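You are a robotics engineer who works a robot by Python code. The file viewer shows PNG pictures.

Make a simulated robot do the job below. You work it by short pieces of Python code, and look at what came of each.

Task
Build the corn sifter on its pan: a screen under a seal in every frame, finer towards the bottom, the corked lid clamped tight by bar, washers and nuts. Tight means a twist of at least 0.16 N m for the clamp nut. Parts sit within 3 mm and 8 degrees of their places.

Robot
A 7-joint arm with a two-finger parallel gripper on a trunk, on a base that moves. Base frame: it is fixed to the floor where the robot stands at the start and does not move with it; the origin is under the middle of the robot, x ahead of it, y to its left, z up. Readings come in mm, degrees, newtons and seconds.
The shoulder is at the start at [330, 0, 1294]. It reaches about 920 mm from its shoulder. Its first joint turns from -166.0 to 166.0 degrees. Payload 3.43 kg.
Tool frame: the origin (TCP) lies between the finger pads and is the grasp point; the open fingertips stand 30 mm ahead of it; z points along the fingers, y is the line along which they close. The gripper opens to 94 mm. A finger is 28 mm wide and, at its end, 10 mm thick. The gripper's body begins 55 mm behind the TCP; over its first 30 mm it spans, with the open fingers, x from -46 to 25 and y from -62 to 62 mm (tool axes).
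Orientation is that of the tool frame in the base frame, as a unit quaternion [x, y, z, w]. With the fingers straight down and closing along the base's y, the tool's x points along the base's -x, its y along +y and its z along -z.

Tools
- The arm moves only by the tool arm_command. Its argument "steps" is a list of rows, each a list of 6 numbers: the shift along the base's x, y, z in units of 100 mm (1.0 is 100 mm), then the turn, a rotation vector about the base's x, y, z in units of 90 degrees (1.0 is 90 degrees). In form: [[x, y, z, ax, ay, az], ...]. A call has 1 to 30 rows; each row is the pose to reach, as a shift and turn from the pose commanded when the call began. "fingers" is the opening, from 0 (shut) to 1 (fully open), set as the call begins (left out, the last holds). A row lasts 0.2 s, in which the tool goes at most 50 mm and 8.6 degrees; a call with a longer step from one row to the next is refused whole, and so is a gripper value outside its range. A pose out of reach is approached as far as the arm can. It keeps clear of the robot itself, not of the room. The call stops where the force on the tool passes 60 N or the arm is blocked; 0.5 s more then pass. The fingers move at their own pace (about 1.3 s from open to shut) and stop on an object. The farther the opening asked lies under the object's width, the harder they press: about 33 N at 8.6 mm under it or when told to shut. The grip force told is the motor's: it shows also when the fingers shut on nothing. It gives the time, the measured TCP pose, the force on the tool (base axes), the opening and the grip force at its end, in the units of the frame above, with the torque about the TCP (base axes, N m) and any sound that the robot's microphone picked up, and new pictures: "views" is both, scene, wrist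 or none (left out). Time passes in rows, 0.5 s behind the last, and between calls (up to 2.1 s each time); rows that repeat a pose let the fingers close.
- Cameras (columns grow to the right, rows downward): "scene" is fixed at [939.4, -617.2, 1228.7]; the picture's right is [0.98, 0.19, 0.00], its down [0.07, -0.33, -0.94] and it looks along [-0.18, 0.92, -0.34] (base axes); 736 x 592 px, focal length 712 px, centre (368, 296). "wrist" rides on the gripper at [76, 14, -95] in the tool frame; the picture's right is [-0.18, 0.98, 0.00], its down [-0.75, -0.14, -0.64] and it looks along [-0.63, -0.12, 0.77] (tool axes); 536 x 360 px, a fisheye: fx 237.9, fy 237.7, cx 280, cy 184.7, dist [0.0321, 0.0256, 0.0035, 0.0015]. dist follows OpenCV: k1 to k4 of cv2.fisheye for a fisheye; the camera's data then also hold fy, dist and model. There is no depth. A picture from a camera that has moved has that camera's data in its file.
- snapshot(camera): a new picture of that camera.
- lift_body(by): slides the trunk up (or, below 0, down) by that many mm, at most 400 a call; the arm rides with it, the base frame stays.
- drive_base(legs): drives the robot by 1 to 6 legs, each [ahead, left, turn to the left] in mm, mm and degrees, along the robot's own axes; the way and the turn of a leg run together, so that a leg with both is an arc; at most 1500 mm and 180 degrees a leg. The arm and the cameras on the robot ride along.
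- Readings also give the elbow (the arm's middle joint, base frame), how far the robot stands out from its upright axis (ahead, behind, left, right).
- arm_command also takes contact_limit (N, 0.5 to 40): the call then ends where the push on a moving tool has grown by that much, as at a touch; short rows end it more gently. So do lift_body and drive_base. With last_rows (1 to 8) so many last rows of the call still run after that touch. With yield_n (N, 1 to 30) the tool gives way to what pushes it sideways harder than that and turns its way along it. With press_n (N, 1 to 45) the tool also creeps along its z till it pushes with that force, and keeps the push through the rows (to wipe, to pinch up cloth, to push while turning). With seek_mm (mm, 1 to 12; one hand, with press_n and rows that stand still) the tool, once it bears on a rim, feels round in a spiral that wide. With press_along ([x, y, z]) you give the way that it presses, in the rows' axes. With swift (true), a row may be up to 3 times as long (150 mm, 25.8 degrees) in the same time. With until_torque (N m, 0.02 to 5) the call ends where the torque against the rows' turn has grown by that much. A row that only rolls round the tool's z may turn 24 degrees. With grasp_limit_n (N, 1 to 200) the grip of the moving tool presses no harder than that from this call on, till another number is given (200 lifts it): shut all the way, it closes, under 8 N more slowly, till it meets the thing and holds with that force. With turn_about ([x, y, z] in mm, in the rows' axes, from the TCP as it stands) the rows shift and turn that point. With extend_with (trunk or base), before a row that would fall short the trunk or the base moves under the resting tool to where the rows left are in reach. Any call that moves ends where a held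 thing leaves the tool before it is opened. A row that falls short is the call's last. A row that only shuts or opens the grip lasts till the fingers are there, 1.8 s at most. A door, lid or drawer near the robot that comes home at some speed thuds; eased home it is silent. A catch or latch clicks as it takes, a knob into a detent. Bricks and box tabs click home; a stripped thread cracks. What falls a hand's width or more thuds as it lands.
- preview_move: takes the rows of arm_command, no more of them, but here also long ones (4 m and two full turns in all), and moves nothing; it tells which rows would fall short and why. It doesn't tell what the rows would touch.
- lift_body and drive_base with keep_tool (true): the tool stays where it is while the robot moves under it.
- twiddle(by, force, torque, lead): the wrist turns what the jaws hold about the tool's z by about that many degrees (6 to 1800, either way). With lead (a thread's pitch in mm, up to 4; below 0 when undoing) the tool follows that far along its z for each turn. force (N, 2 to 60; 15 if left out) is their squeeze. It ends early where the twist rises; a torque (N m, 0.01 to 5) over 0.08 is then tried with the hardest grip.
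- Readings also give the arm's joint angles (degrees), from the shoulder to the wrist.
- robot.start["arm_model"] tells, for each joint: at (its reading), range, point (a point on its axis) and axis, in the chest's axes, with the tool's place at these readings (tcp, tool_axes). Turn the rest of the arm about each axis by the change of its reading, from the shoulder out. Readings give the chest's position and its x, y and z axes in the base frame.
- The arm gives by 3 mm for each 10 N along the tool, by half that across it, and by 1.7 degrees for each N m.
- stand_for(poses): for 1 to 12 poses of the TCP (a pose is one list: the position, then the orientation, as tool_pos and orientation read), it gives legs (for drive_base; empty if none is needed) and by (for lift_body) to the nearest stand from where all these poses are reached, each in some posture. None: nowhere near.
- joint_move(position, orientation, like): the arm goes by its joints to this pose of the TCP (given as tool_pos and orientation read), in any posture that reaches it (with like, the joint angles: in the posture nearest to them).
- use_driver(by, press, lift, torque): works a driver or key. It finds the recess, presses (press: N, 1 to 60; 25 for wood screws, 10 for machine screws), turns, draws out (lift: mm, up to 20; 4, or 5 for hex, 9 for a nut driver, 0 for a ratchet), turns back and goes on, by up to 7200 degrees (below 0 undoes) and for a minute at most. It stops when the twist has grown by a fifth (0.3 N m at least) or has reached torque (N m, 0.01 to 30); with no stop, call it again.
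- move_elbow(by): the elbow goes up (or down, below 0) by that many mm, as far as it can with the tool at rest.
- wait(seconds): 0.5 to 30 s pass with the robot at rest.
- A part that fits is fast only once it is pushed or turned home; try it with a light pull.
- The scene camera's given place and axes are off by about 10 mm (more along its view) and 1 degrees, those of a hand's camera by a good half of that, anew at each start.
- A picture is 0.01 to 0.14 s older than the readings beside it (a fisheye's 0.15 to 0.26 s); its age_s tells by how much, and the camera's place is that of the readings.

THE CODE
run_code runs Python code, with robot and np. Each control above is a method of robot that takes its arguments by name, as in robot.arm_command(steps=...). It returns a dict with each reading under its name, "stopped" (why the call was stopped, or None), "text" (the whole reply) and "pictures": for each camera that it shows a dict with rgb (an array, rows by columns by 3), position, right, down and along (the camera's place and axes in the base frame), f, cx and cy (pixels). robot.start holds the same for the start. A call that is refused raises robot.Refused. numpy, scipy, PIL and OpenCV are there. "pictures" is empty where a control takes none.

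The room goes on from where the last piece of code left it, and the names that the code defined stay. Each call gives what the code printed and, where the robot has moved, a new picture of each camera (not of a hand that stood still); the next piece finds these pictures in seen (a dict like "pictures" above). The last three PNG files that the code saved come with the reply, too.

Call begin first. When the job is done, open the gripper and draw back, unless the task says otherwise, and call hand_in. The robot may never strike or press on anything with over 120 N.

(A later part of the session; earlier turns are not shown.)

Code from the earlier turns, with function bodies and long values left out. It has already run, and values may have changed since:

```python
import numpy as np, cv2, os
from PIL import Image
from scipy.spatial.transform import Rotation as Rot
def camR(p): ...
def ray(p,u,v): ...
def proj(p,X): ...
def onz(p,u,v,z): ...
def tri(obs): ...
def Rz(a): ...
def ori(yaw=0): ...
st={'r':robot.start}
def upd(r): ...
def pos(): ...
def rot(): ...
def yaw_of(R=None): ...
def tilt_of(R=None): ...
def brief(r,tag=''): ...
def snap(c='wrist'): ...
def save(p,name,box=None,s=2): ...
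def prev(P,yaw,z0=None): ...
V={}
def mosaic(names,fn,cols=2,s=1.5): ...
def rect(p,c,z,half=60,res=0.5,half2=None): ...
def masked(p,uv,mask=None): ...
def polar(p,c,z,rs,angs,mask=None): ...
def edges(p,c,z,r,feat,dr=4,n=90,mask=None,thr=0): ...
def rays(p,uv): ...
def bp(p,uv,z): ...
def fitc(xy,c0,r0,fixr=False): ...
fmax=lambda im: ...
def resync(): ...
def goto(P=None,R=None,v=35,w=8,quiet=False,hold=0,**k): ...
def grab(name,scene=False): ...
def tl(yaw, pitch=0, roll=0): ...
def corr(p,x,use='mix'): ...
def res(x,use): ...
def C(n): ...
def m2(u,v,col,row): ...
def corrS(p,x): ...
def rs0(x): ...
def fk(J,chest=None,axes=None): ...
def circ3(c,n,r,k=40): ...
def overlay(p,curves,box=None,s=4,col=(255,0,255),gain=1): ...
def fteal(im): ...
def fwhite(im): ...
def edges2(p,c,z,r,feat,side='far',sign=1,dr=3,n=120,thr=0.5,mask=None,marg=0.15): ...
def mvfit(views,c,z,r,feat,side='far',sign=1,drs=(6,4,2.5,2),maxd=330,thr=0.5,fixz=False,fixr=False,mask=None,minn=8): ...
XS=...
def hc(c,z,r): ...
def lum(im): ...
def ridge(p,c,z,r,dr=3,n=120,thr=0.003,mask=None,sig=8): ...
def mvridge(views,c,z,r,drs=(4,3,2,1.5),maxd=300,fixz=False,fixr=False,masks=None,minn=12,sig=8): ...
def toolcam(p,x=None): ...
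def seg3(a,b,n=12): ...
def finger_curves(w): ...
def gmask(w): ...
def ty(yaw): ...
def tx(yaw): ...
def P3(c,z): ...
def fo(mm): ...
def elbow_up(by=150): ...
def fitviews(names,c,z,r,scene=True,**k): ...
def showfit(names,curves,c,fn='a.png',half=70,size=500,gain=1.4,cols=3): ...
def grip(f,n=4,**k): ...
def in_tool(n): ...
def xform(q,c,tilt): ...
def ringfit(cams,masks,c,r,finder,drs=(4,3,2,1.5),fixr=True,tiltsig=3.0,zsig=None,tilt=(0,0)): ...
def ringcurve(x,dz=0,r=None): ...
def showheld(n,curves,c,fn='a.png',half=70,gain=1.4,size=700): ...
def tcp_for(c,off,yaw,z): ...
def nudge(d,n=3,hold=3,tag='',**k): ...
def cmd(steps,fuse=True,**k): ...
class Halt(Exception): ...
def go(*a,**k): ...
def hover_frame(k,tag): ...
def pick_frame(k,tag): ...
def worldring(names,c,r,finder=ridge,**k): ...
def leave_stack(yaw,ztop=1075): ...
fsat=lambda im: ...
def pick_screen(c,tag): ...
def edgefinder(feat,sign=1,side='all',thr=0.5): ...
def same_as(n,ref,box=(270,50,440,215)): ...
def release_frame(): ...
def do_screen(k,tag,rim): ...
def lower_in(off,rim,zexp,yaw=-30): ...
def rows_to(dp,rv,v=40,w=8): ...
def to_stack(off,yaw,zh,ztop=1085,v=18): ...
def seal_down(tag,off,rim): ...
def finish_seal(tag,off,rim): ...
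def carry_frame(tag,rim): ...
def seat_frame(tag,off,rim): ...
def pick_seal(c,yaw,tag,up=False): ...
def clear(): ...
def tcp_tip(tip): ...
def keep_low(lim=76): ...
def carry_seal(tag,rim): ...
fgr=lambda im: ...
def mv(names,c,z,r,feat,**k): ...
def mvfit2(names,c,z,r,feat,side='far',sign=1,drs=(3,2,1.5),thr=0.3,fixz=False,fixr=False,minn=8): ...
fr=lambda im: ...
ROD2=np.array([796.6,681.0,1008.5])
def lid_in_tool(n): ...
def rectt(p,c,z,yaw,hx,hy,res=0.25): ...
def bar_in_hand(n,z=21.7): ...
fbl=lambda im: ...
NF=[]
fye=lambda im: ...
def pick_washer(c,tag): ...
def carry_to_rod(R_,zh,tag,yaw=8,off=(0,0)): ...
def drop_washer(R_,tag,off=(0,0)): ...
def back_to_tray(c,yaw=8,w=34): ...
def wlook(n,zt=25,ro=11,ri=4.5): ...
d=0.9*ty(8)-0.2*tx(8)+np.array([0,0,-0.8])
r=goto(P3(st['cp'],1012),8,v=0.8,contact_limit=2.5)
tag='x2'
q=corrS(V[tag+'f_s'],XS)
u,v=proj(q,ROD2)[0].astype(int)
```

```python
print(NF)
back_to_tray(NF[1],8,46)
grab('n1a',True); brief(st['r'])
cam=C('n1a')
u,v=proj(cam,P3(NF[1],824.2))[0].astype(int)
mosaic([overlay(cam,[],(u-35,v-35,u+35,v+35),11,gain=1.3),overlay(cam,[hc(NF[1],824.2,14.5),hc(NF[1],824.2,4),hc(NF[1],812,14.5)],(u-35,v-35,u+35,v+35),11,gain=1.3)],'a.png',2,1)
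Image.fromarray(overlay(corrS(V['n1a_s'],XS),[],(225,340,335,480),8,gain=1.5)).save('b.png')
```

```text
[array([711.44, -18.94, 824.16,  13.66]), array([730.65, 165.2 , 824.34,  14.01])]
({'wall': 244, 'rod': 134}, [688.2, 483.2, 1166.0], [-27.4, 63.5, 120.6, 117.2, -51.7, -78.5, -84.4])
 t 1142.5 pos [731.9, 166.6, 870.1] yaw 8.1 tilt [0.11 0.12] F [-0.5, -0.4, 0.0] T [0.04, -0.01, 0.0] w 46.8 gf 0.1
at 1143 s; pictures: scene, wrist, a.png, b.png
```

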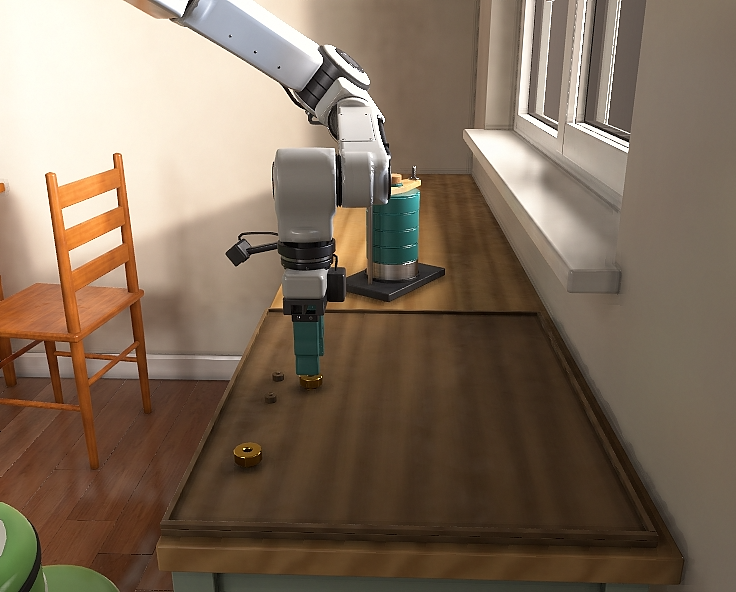

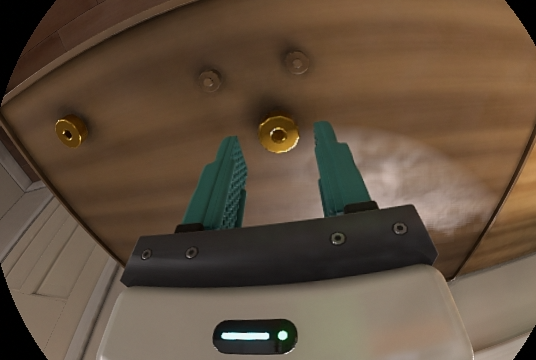

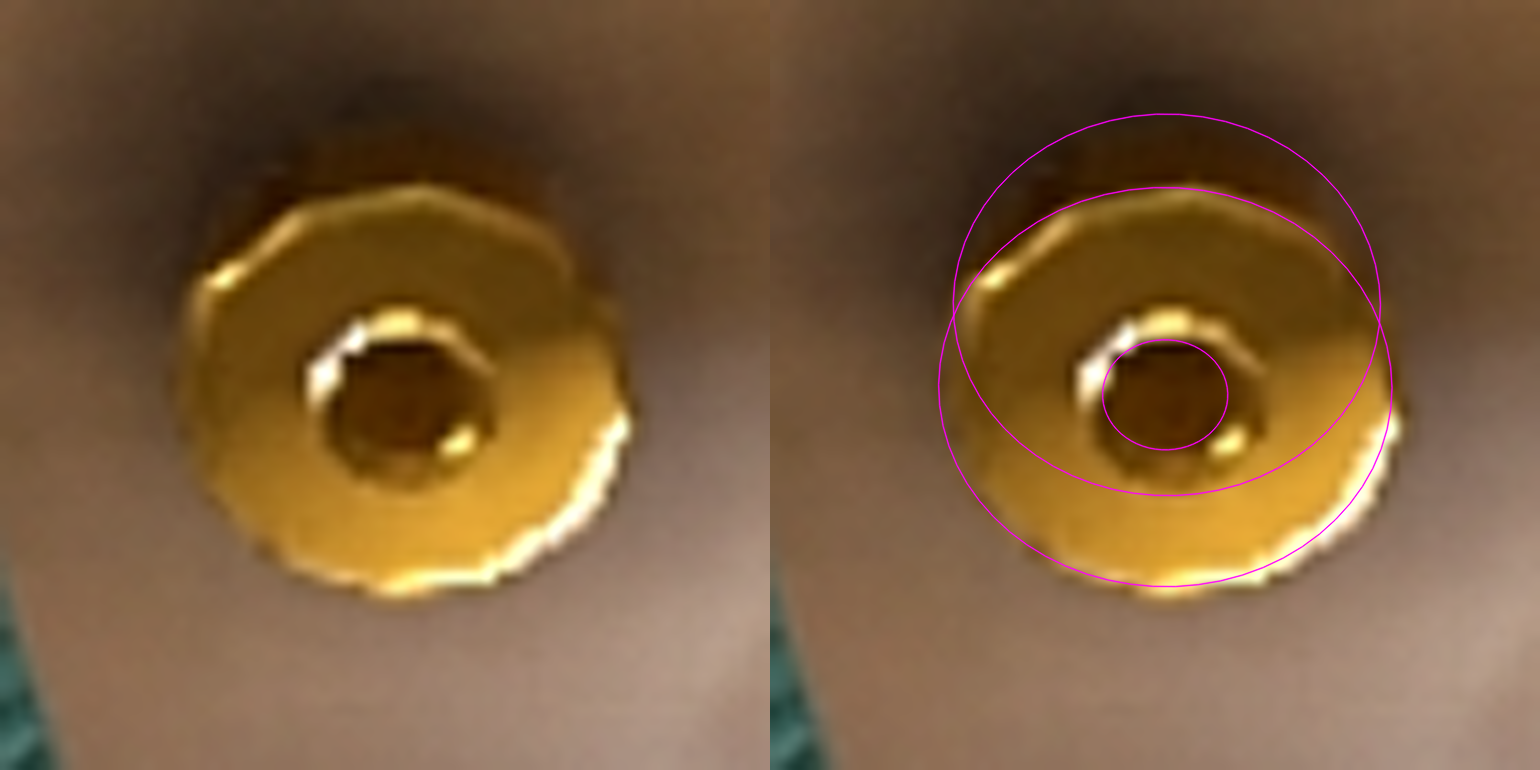

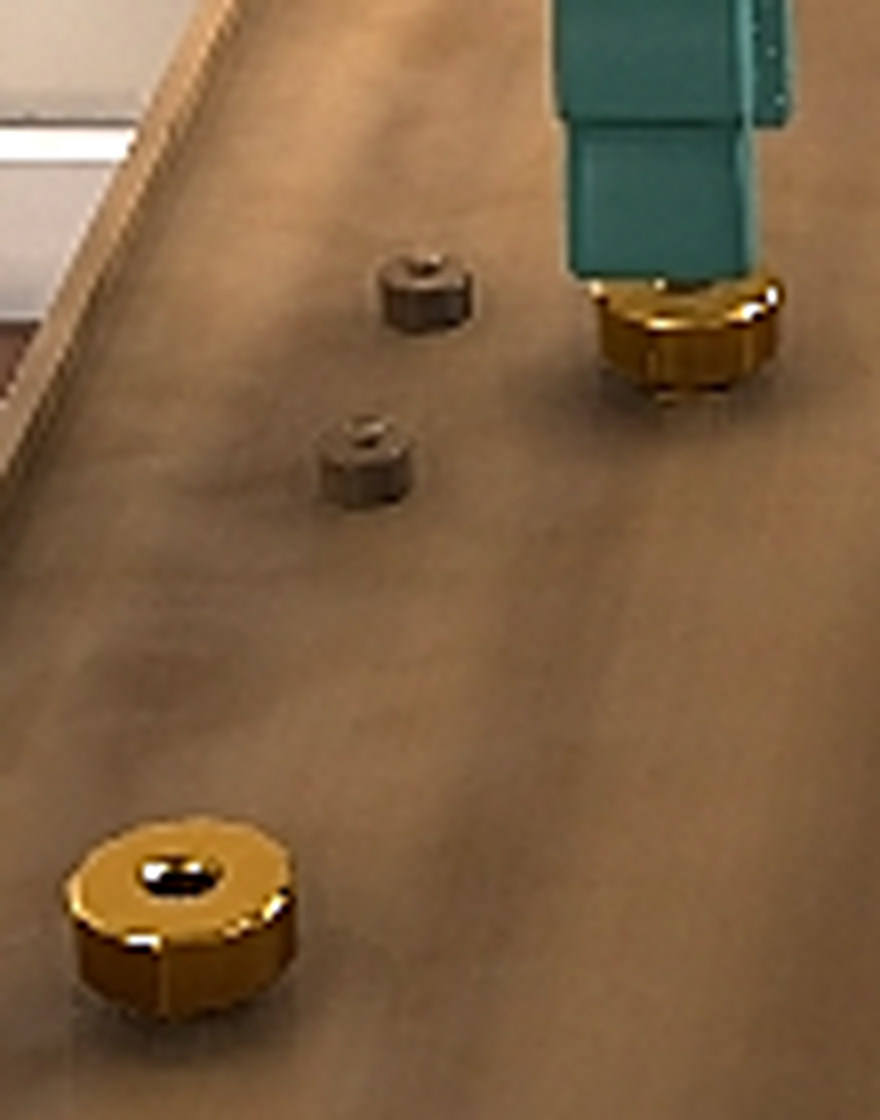

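```python
def nutview(n,c,z=824,half=20,res=0.05,g=1.4):
    cam=C(n); im,_=rect(cam,c,z,half,res); im=np.clip((im/255.)**0.7*255*g*0.8,0,255).astype(np.uint8).copy()
    o=int(half/res)
    for a in range(0,360,30):
        d=np.array([np.cos(np.radians(a)),-np.sin(np.radians(a))])
        cv2.line(im,tuple((o+d*17/res).astype(int)),tuple((o+d*19/res).astype(int)),(255,0,255),1)
    cv2.circle(im,(o,o),int(15/res),(255,0,255),1); cv2.circle(im,(o,o),int(6/res),(255,0,255),1); cv2.drawMarker(im,(o,o),(255,0,255))
    return im
go(P3(NF[1],860),8,v=5,contact_limit=3); grab('n1b',True)
mosaic([nutview('n1a',NF[1]),nutview('n1b',NF[1])],'a.png',2,1)
print(V['n1a']['tp'],V['n1a']['cp'],V['n1b']['tp'],V['n1b']['cp'])
```

```text
[731.9 166.6 870.1] [730.79 165.36 870.02] [729.1 165.  860.4] [730.5  165.24 860.06]
at 1144 s; pictures: scene, wrist, a.png
```

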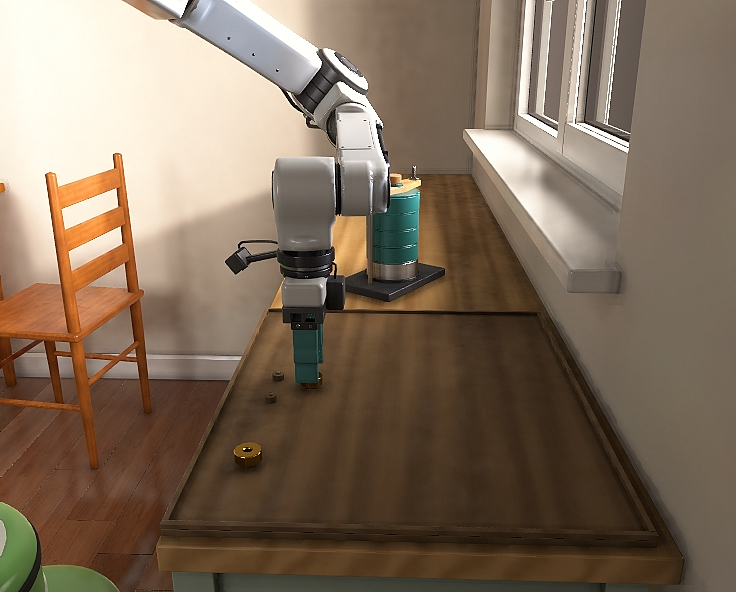

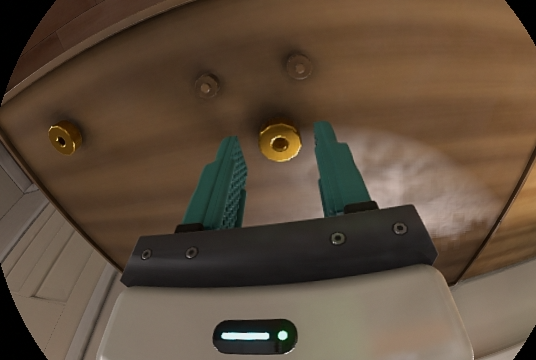

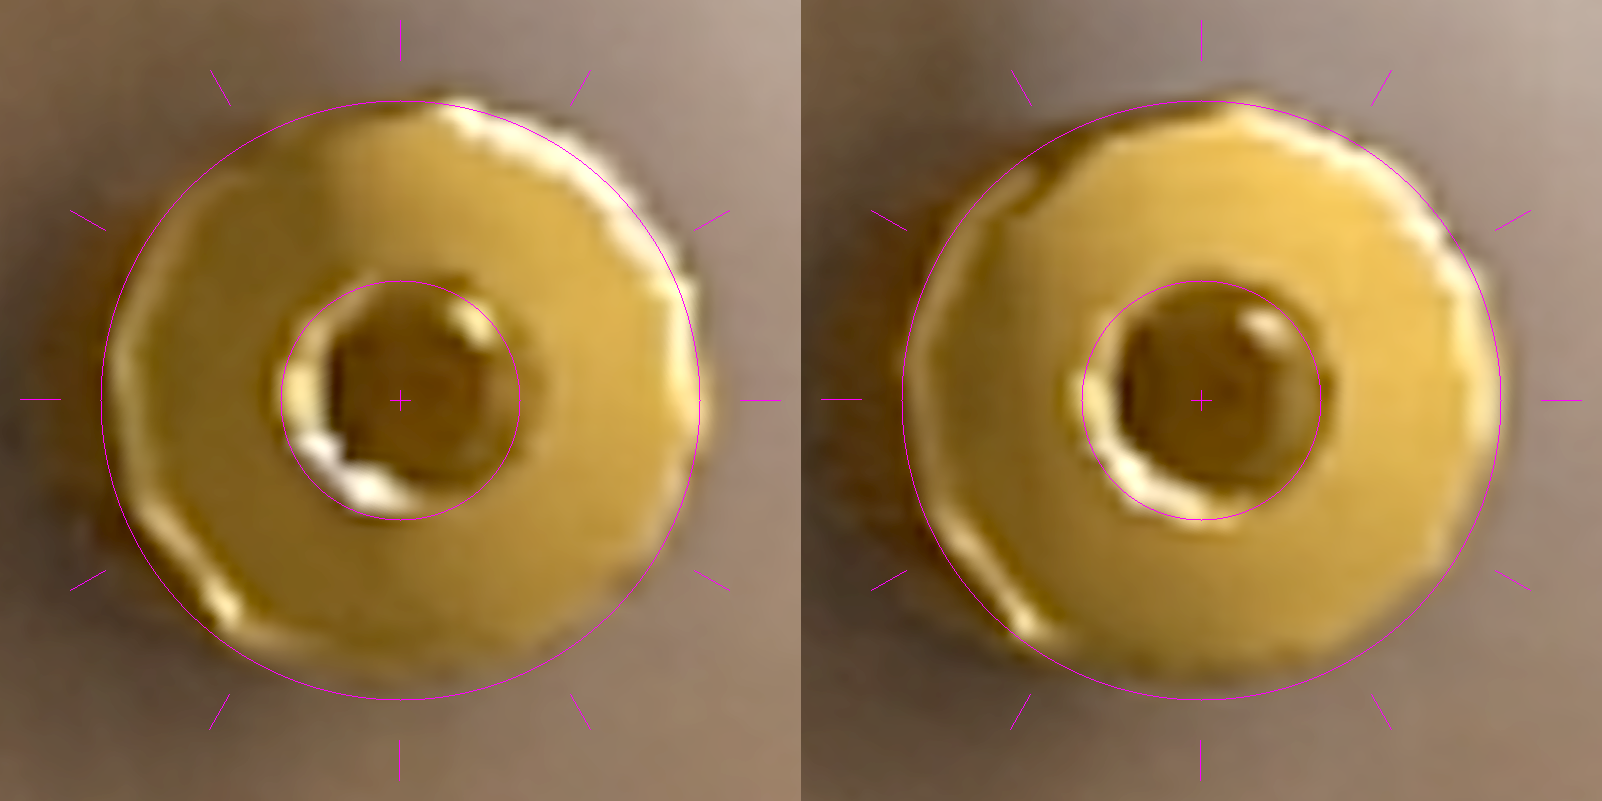

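```python
def pick_nut(c,yaw,tag,z=841.5):
    go(P3(c,858),yaw,v=3,contact_limit=3); go(P3(c,z),yaw,v=1.5,contact_limit=3); brief(st['r'])
    r=grip(0)
    if not 24<r['grip_width']<32: raise Halt('grip')
    grab(tag+'a',True)
    r=go(P3(c,z+10),yaw,v=1,contact_limit=4); brief(r)
    go(P3(c,885),yaw,v=10); grab(tag+'b',True)
    zt=z-824
    cur=[hc((0,-0.3),zt,15),hc((0,-0.3),zt,6)]
    mosaic([overlay(in_tool(n),cur,(240,115,320,195),9,gain=1.2) for n in (tag+'a',tag+'b')],'a.png',2,1)
    q=corrS(V[tag+'b_s'],XS); u,v=proj(q,P3(c,850))[0].astype(int)
    Image.fromarray(overlay(q,[],(u-35,v-35,u+35,v+45),10,gain=1.5)).save('b.png')
pick_nut((731.0,165.6),7.5,'m1')
```

```text
t 1147.3 pos [732.4, 165.3, 841.4] yaw 7.5 tilt [0.11 0.12] F [0.8, 0.1, -0.6] T [-0.01, 0.02, 0.02] w 46.8 gf 0.1   
grip t 1149.0 pos [732.7, 165.4, 841.8] yaw 7.5 tilt [0.11 0.12] F [-0.5, -1.0, 0.3] T [0.01, 0.02, 0.02] w 28.7 gf 33.2   
 t 1152.2 pos [731.2, 166.3, 851.2] yaw 7.5 tilt [0.11 0.12] F [-0.2, 0.3, -0.2] T [0.01, 0.03, 0.0] w 28.7 gf 32.6
at 1154 s; pictures: scene, wrist, a.png, b.png
```

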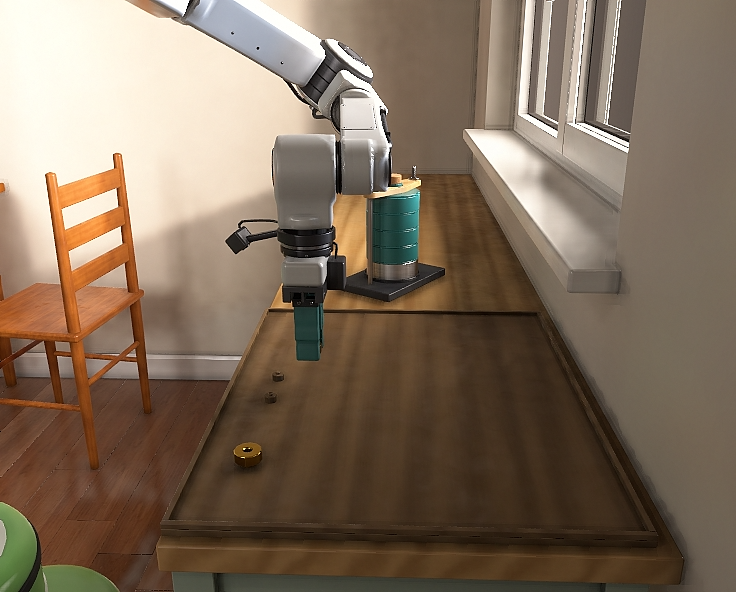

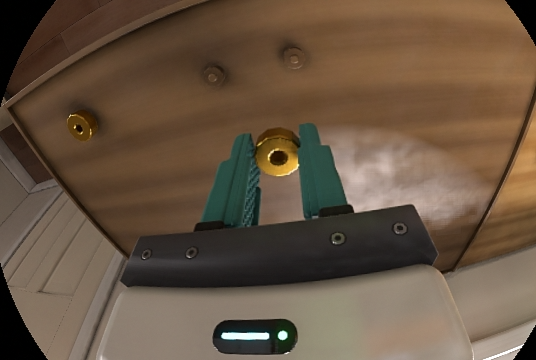

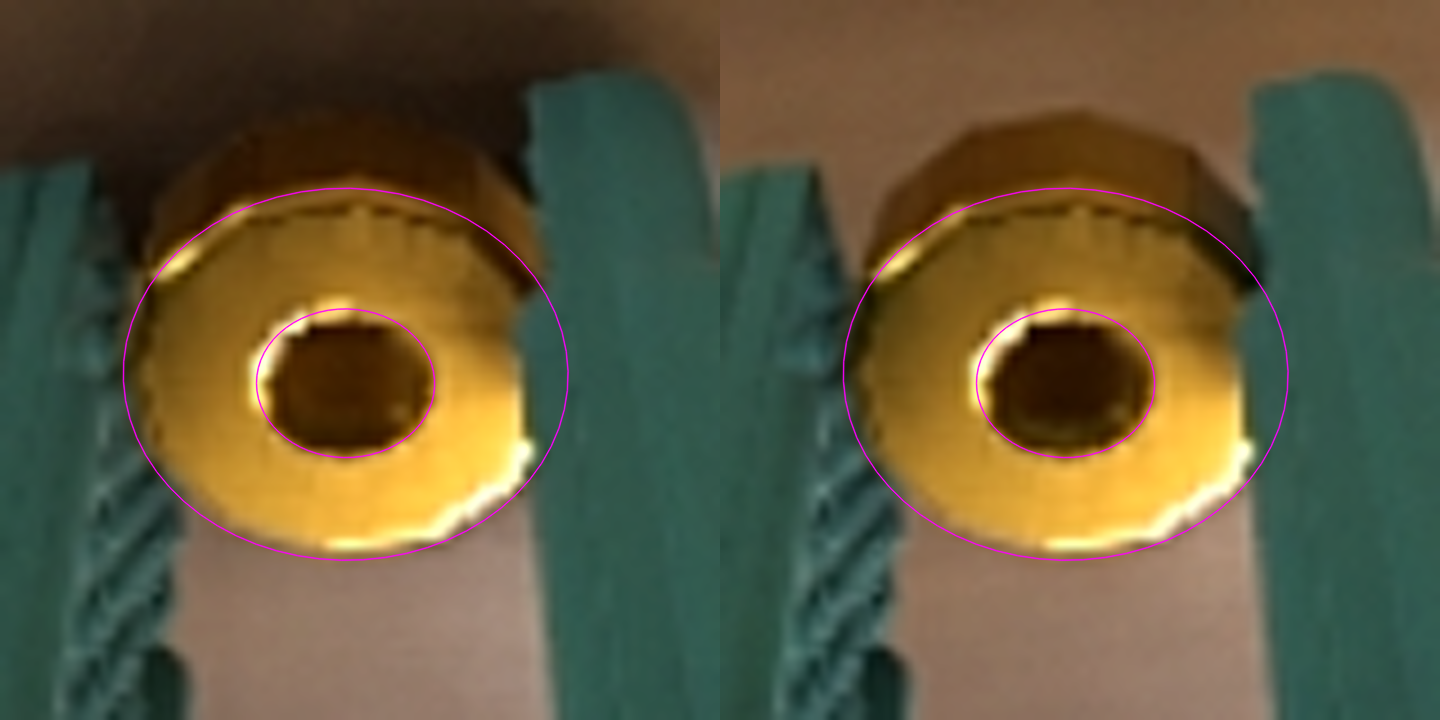

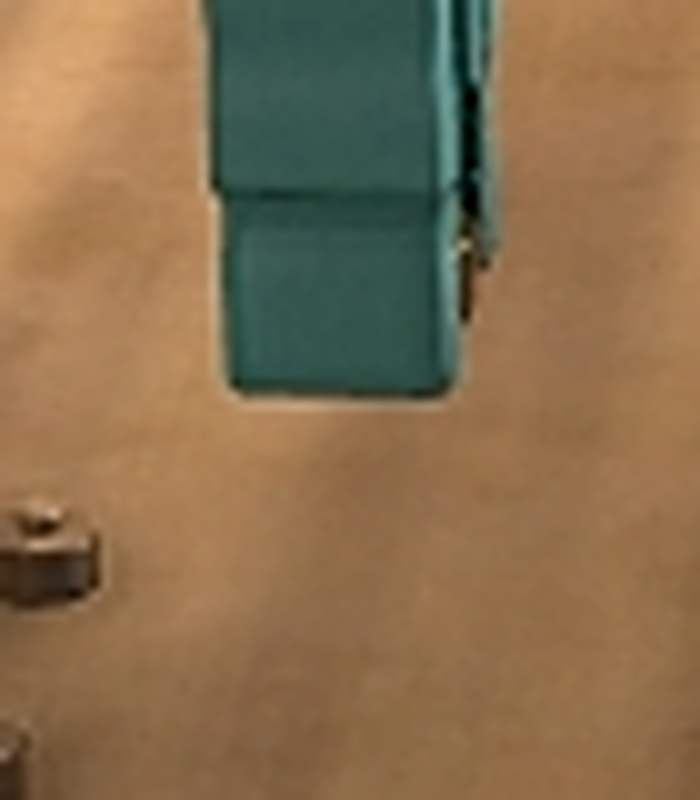

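```python
carry_to_rod(ROD2,1047,'m1',8,(0.3,0.0))
print(st['r']['joint angles'])
```

```text
elbow down 81.7 -> 70.6
({'wall': 208, 'rod': 227}, [474.2, 612.8, 1288.4], [-69.6, 80.5, 88.2, 77.9, -80.4, -89.7, 8.9])
 t 1169.5 pos [796.0, 681.2, 1047.0] yaw 7.8 tilt [0.11 0.01] F [0.2, -0.2, -1.1] T [0.0, 0.02, -0.03] w 28.7 gf 33.2   
[ 796.78  681.06 1046.97]
[-69.7, 78.1, 89.4, 77.2, -78.3, -88.0, 9.4]
at 1170 s; pictures: scene, wrist, a.png, b.png
```

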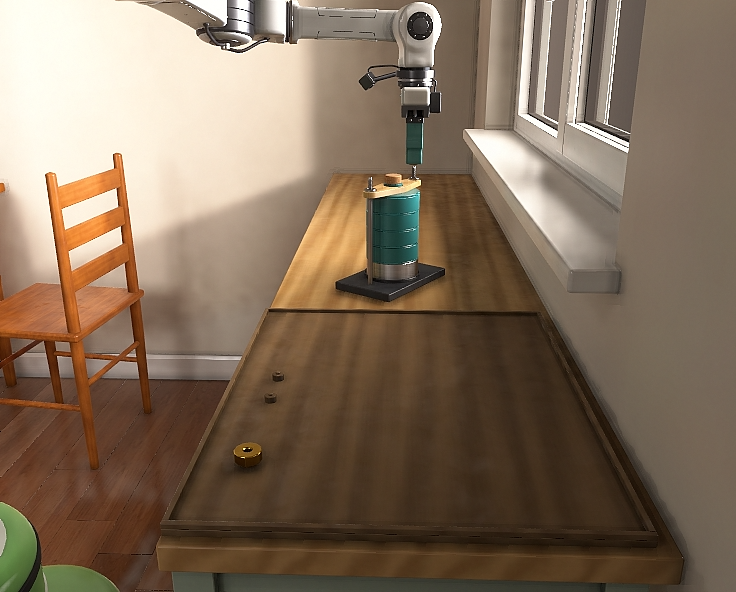

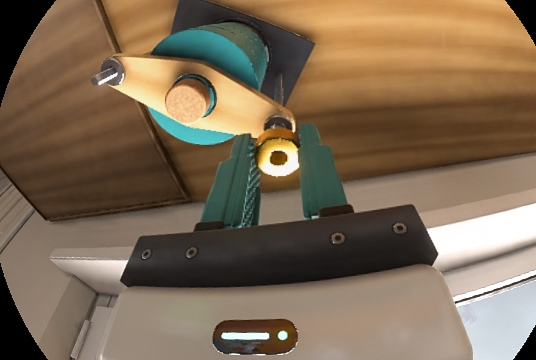

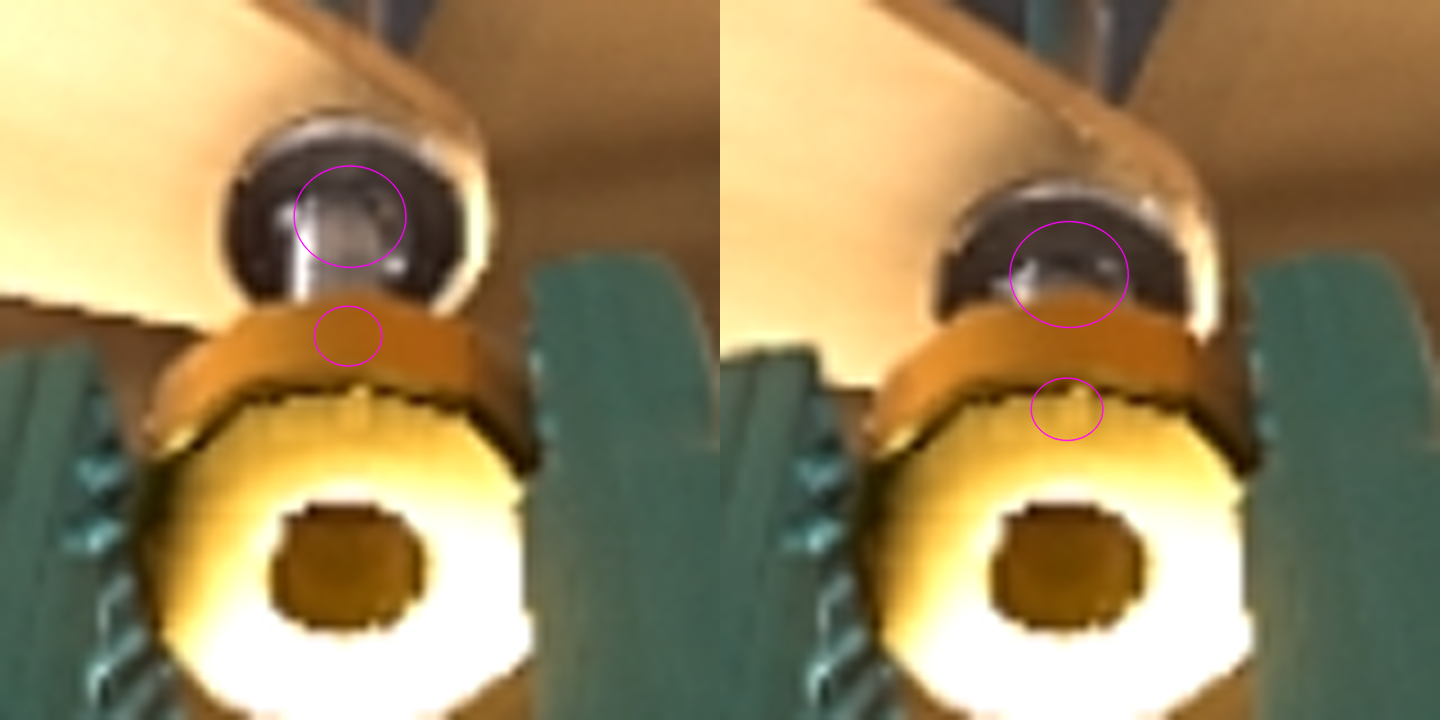

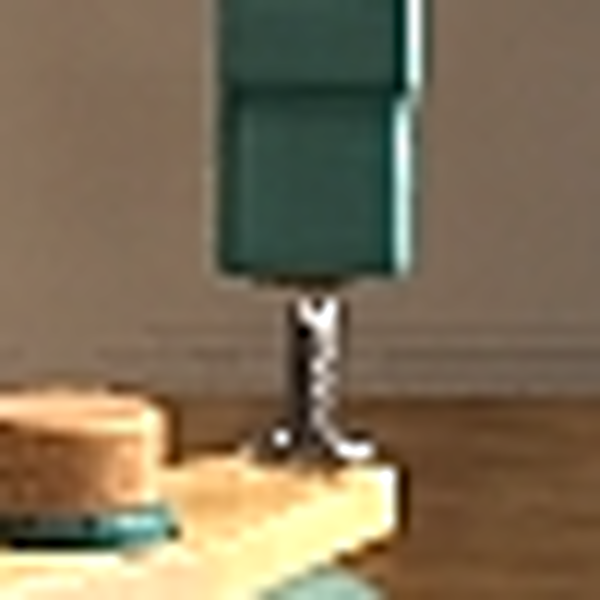

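```python
RC2=np.array([796.9,680.7])
def nutpic(n,R_,off=(0,0)):
    p=V[n]; zt_=p['cp'][2]-1008.5
    Rr=Rot.from_quat(p['cq']); o=Rr.inv().apply(P3(R_,p['cp'][2])-p['cp'])[:2]+(0,-0.3)
    return overlay(in_tool(n),[hc(o,zt_+20,11),hc(o,zt_+20,4)],(240,95,320,185),8,gain=1.1)
ims=[]
for y in (98,150):
    go(tcp_for(RC2,(0.3,0),y,1053),y,v=3,w=8); grab('m1y%d'%y,True); brief(st['r']); print(st['r']['joint angles'],st['cp']); ims.append(nutpic('m1y%d'%y,RC2))
mosaic(ims,'a.png',2,1)
ims=[]
for y in (98,150):
    q=corrS(V['m1y%d_s'%y],XS); u,v=proj(q,ROD2)[0].astype(int); ims.append(overlay(q,[],(u-25,v-25,u+25,v+25),14,gain=1.1))
mosaic(ims,'b.png',2,1)
```

```text
t 1172.9 pos [797.6, 680.8, 1054.0] yaw 97.9 tilt [ 0.01 -0.16] F [0.5, 0.4, -0.4] T [0.01, 0.01, 0.01] w 28.7 gf 33.0   
[-69.6, 75.4, 84.7, 77.5, -74.7, -91.9, -79.9] [ 796.94  680.97 1053.12]
 t 1175.5 pos [797.2, 680.3, 1053.9] yaw 150.1 tilt [ 0.27 -0.31] F [0.2, -0.6, -0.8] T [0.01, 0.02, -0.01] w 28.7 gf 33.3   
[-69.6, 73.1, 81.0, 78.0, -71.8, -94.8, -131.5] [ 796.75  680.81 1053.14]
at 1175 s; pictures: scene, wrist, a.png, b.png
```

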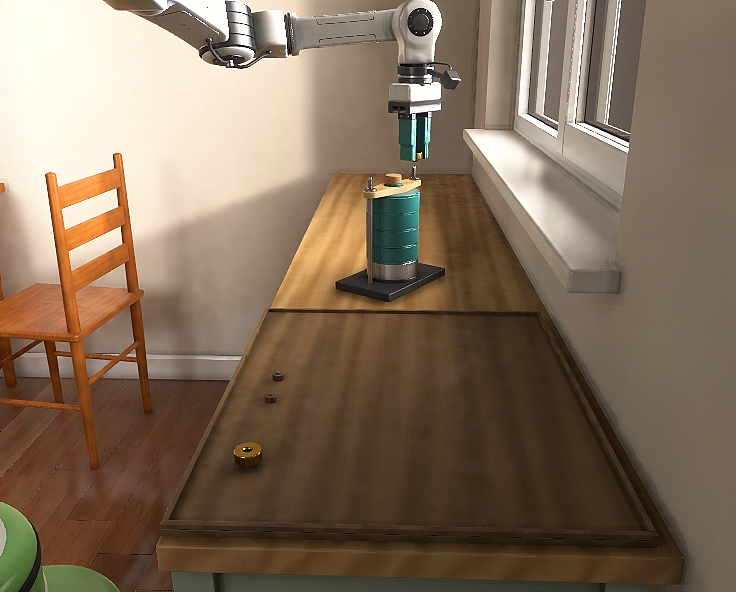

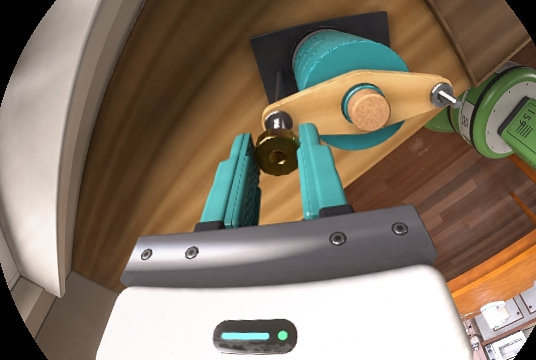

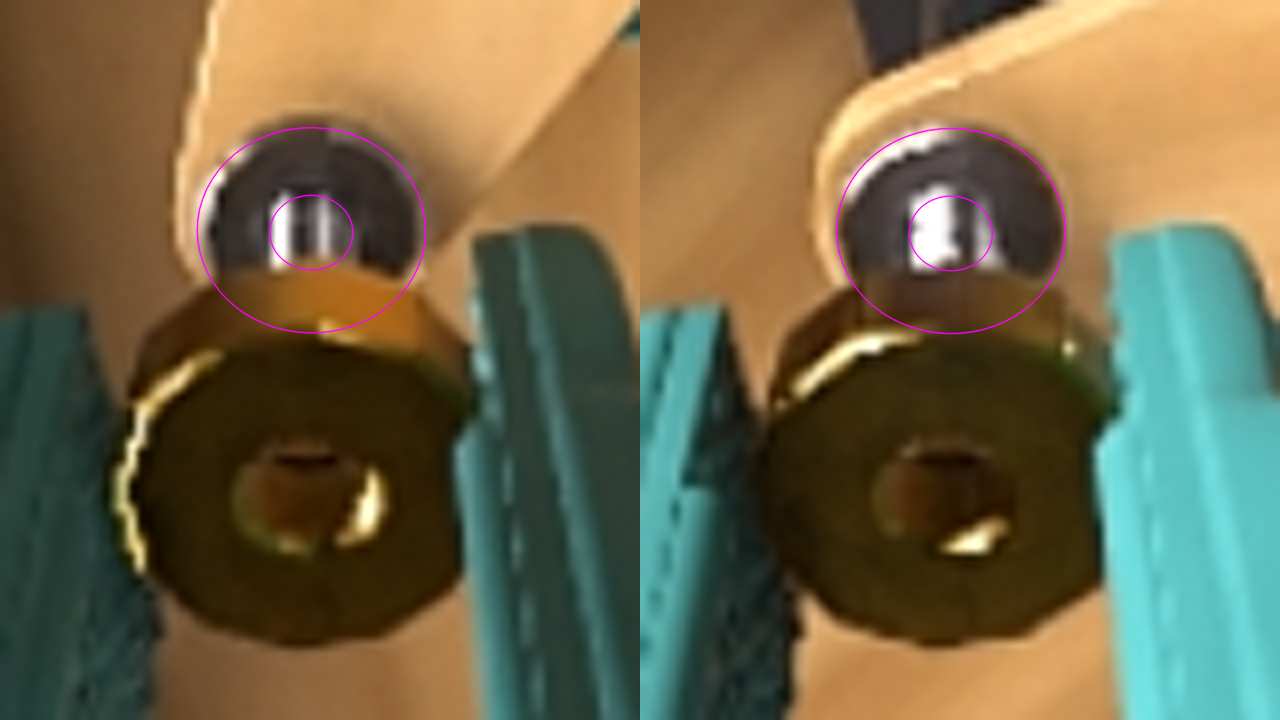

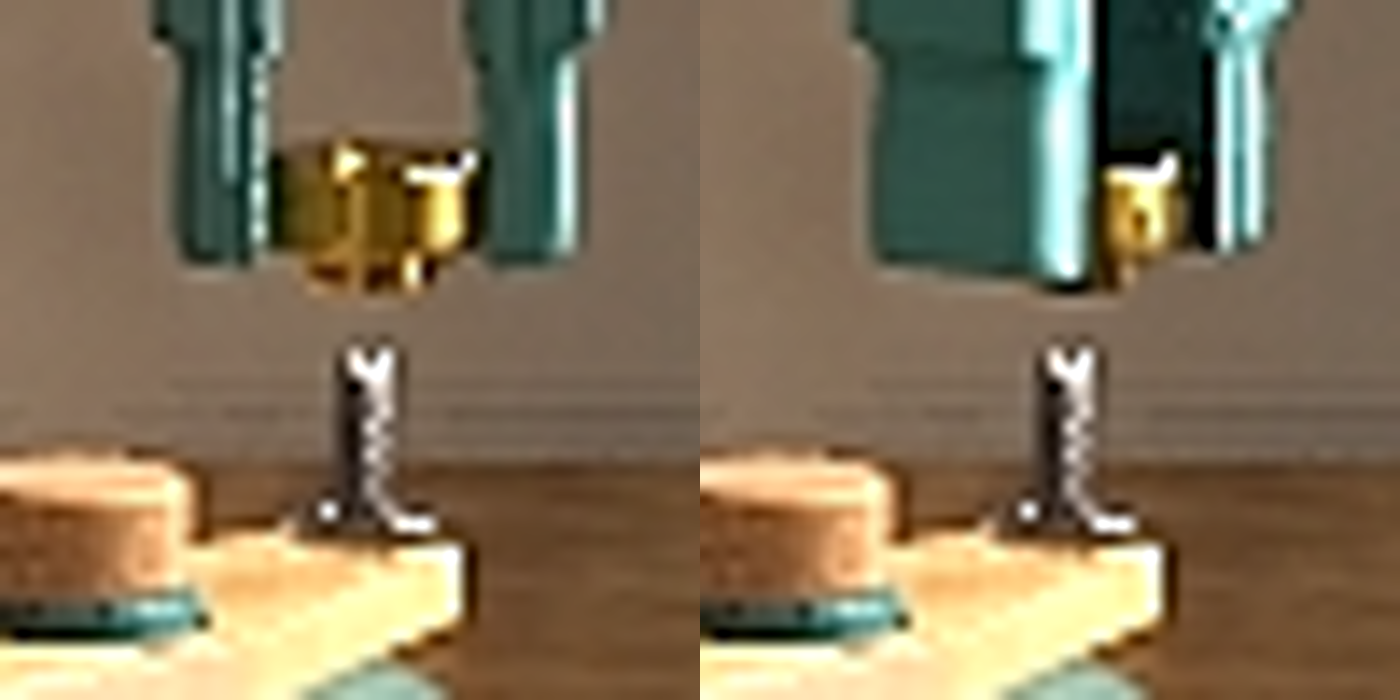

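```python
print(clear())
go(tcp_for(RC2,(0.3,0),150,1046),150,v=2,contact_limit=3)
r=goto(tcp_for(RC2,(0.3,0),150,1028),150,v=0.6,contact_limit=3)
print(r['text'])
grab('m1t',True); brief(st['r']); print(st['cp'])
q=corrS(V['m1t_s'],XS); u,v=proj(q,ROD2)[0].astype(int)
mosaic([nutpic('m1t',RC2),cv2.resize(overlay(q,[],(u-25,v-25,u+25,v+25),14,gain=1.1),(640,720))],'a.png',2,1)
```

```text
({'wall': 213, 'rod': 205}, [475.8, 605.0, 1241.7], [-69.6, 73.1, 81.0, 78.0, -71.8, -94.8, -131.5])
 t 1183.0 pos [796.5, 681.4, 1028.8] yaw 150.1 tilt [ 0.11 -0.03] F [-1.0, -0.8, 1.4] T [-0.11, 0.02, 0.02] w 28.6 gf 33.3   
     err [-0.14  0.55  0.8 ] [-0.03 -0.11  0.09]
time: 1183.0
tool_pos: [796.5, 681.4, 1028.8]
orientation: [0.966, -0.258, 0.001, 0.0]
force: [-1.0, -0.8, 1.4]
ft_torque: [-0.11, 0.02, 0.02]
grip_width: 28.6
grip_force: 33.3
joint angles: [-69.6, 71.0, 82.0, 77.3, -69.6, -93.2, -130.9]
elbow: [472.8, 599.6, 1226.5]
joints allow a turn about the tool's z of: [300.0, -40.0]
trunk travel left (down, up): [-542.0, 68.0]
robot x, y, heading: [160.7, 108.3, 24.8]
stands out: [866.0, 450.0, 403.0, 335.0]
chest position: [466.3, 244.6, 1344.6]
chest axes: [[0.9068, 0.4217, -0.0001], [-0.4217, 0.9068, -0.0001], [0.0001, 0.0001, 1.0]]
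stops so far: 4
 t 1183.5 pos [796.5, 681.4, 1028.8] yaw 150.1 tilt [ 0.11 -0.03] F [-0.9, -1.8, 2.1] T [-0.09, 0.04, -0.02] w 28.6 gf 33.1   
[ 796.62  680.92 1028.1 ]
at 1184 s; pictures: scene, wrist, a.png
```

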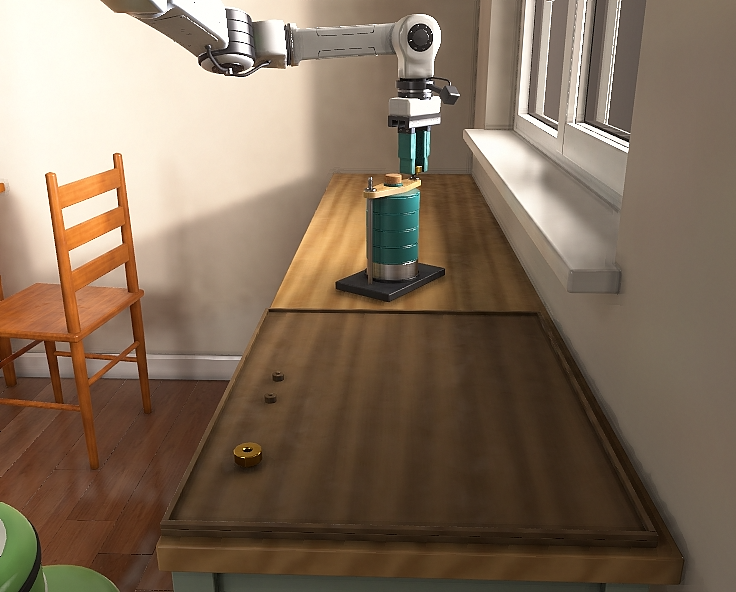

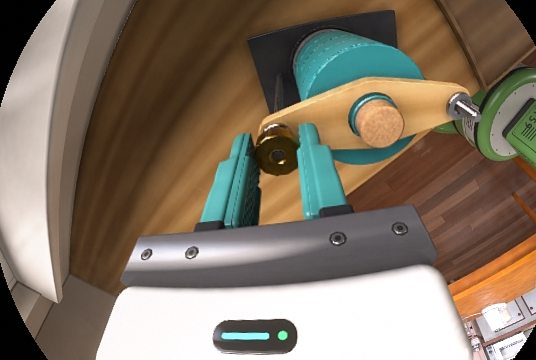

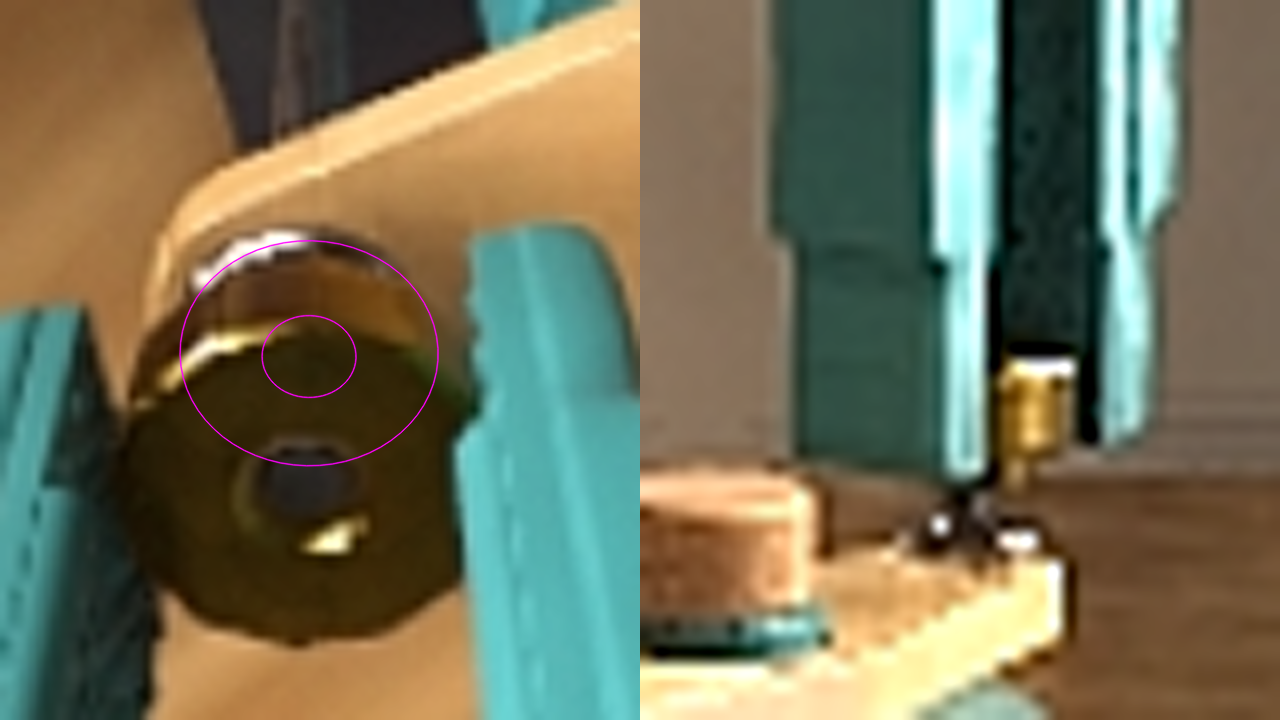

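```python
r=nudge((0,0,-0.6),n=2,hold=3)
r=nudge((0,0,-0.6),n=2,hold=3)
print(st['cp'])
```

```text
t 1184.6 pos [796.5, 681.4, 1028.8] yaw 150.1 tilt [-0.14 -0.08] F [-2.6, -2.5, 5.1] T [-0.07, 0.08, -0.02] w 28.6 gf 32.8   
 t 1185.7 pos [796.5, 681.4, 1028.8] yaw 150.1 tilt [ 0.11 -0.03] F [-0.3, 0.1, 3.9] T [-0.04, 0.03, -0.02] w 28.6 gf 32.6   
[ 796.62  680.92 1026.9 ]
at 1186 s; pictures: scene, wrist
```

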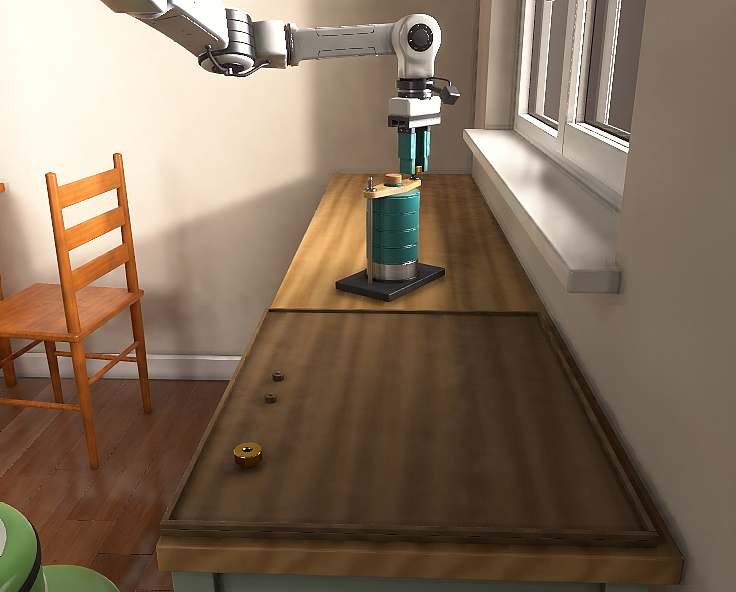

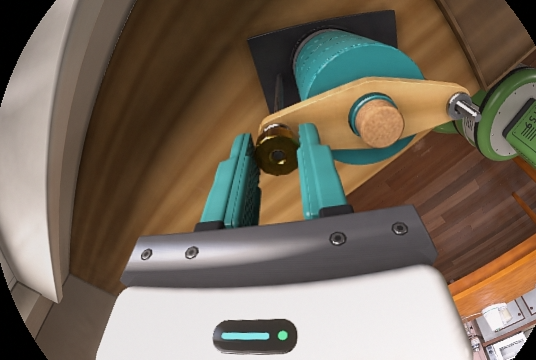

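```python
def turn(deg,dz=0,step=8,hold=2,tag='',**k):
    n=int(np.ceil(abs(deg)/step))
    rows=[[0,0,dz*i/n/100,0,0,deg*i/n/90] for i in range(1,n+1)]; rows+=[rows[-1]]*hold
    r=cmd(rows,fuse=False,**k); brief(r,tag); print('     cp',st['cp'],'j7',r['joint angles'][6],'elbow z',r['elbow'][2]); return r
for i in range(3):
    r=turn(-90,-0.3,until_torque=0.12)
    if r['stopped']: print(r['text']); break
grab('m1u',True)
q=corrS(V['m1u_s'],XS); u,v=proj(q,ROD2)[0].astype(int)
mosaic([nutpic('m1u',RC2),cv2.resize(overlay(q,[],(u-25,v-25,u+25,v+25),14,gain=1.1),(640,720))],'a.png',2,1)
```

```text
t 1188.6 pos [796.6, 681.7, 1029.8] yaw 60.3 tilt [-0.1  -0.06] F [-0.1, -1.5, 5.0] T [0.03, 0.15, 0.03] w 28.6 gf 32.9   
     cp [ 796.62  680.92 1026.6 ] j7 -42.3 elbow z 1255.9
 t 1191.5 pos [796.7, 679.4, 1028.2] yaw -29.9 tilt [-0.08  0.14] F [-0.1, -1.5, 3.6] T [0.06, -0.02, 0.04] w 28.6 gf 32.8   
     cp [ 796.62  680.92 1026.3 ] j7 46.7 elbow z 1271.1
 t 1194.5 pos [796.4, 680.0, 1028.7] yaw -120.2 tilt [0. 0.] F [-1.8, -3.9, 5.4] T [-0.14, -0.06, 0.01] w 28.5 gf 33.3   
     cp [ 796.62  680.92 1026.  ] j7 136.8 elbow z 1283.7
at 1195 s; pictures: scene, wrist, a.png
```

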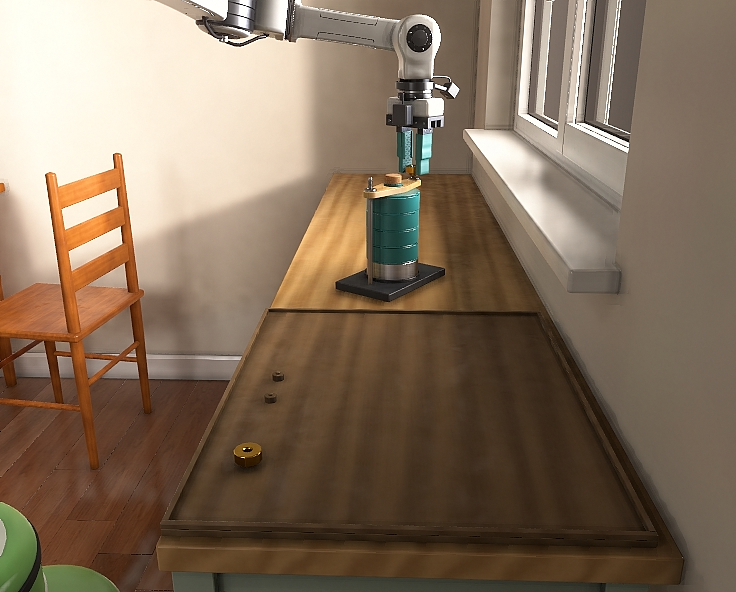

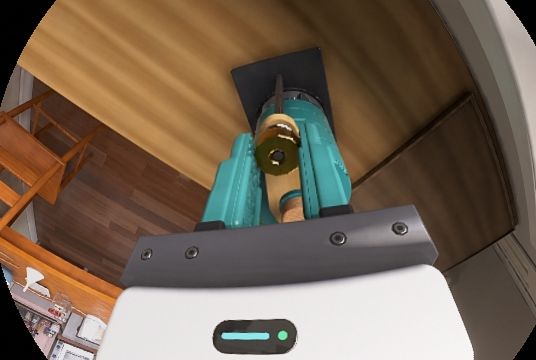

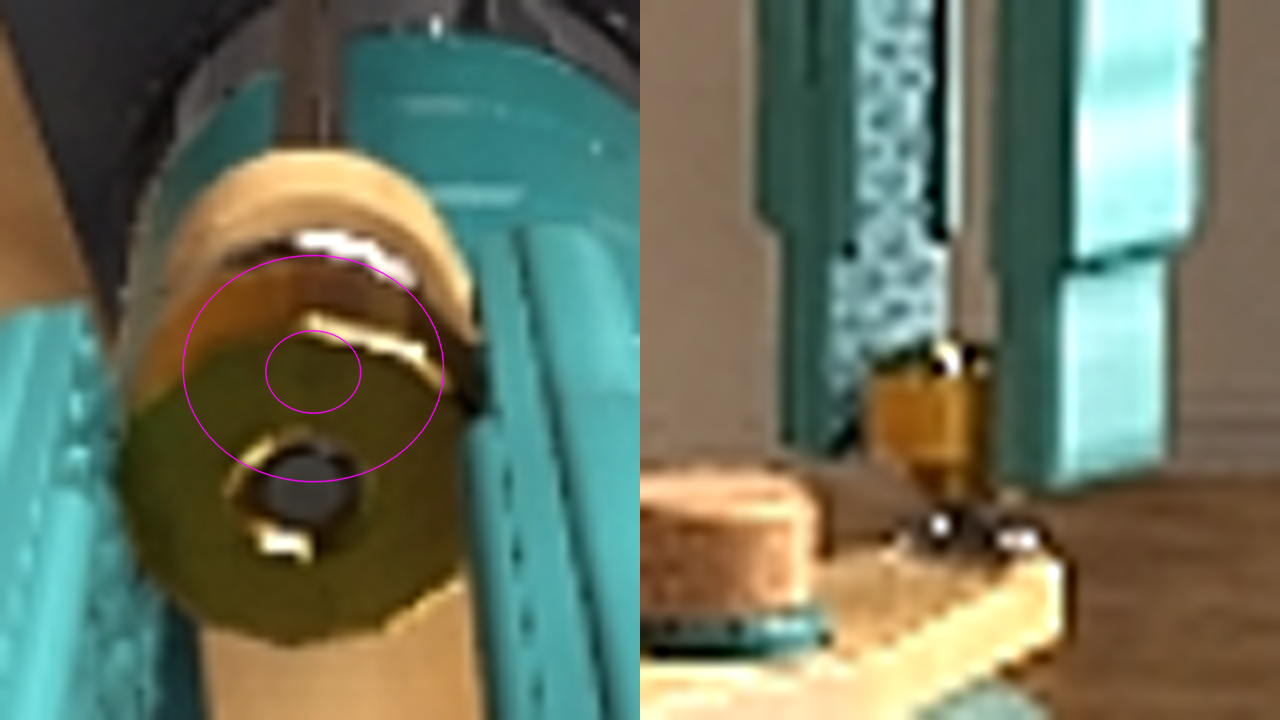

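```python
nudge((0,0.5,1.2),n=2,hold=3)
nudge((0,0,1.0),n=2,hold=3)
nudge((0,0,1.0),n=2,hold=3)
print(st['cp'])
```

```text
t 1196.1 pos [796.4, 679.9, 1028.7] yaw -120.2 tilt [0.04 0.16] F [-0.9, -3.9, 3.6] T [-0.1, 0.04, 0.05] w 28.5 gf 33.3   
 t 1197.2 pos [796.4, 679.9, 1028.7] yaw -120.3 tilt [0.04 0.16] F [0.5, -3.4, -0.8] T [-0.08, -0.01, 0.01] w 28.5 gf 32.8   
 t 1198.3 pos [796.4, 679.9, 1028.7] yaw -120.3 tilt [0.04 0.16] F [-0.6, -3.5, 0.0] T [-0.08, -0.05, 0.01] w 28.5 gf 33.6   
[ 796.62  681.42 1029.2 ]
at 1198 s; pictures: scene, wrist
```

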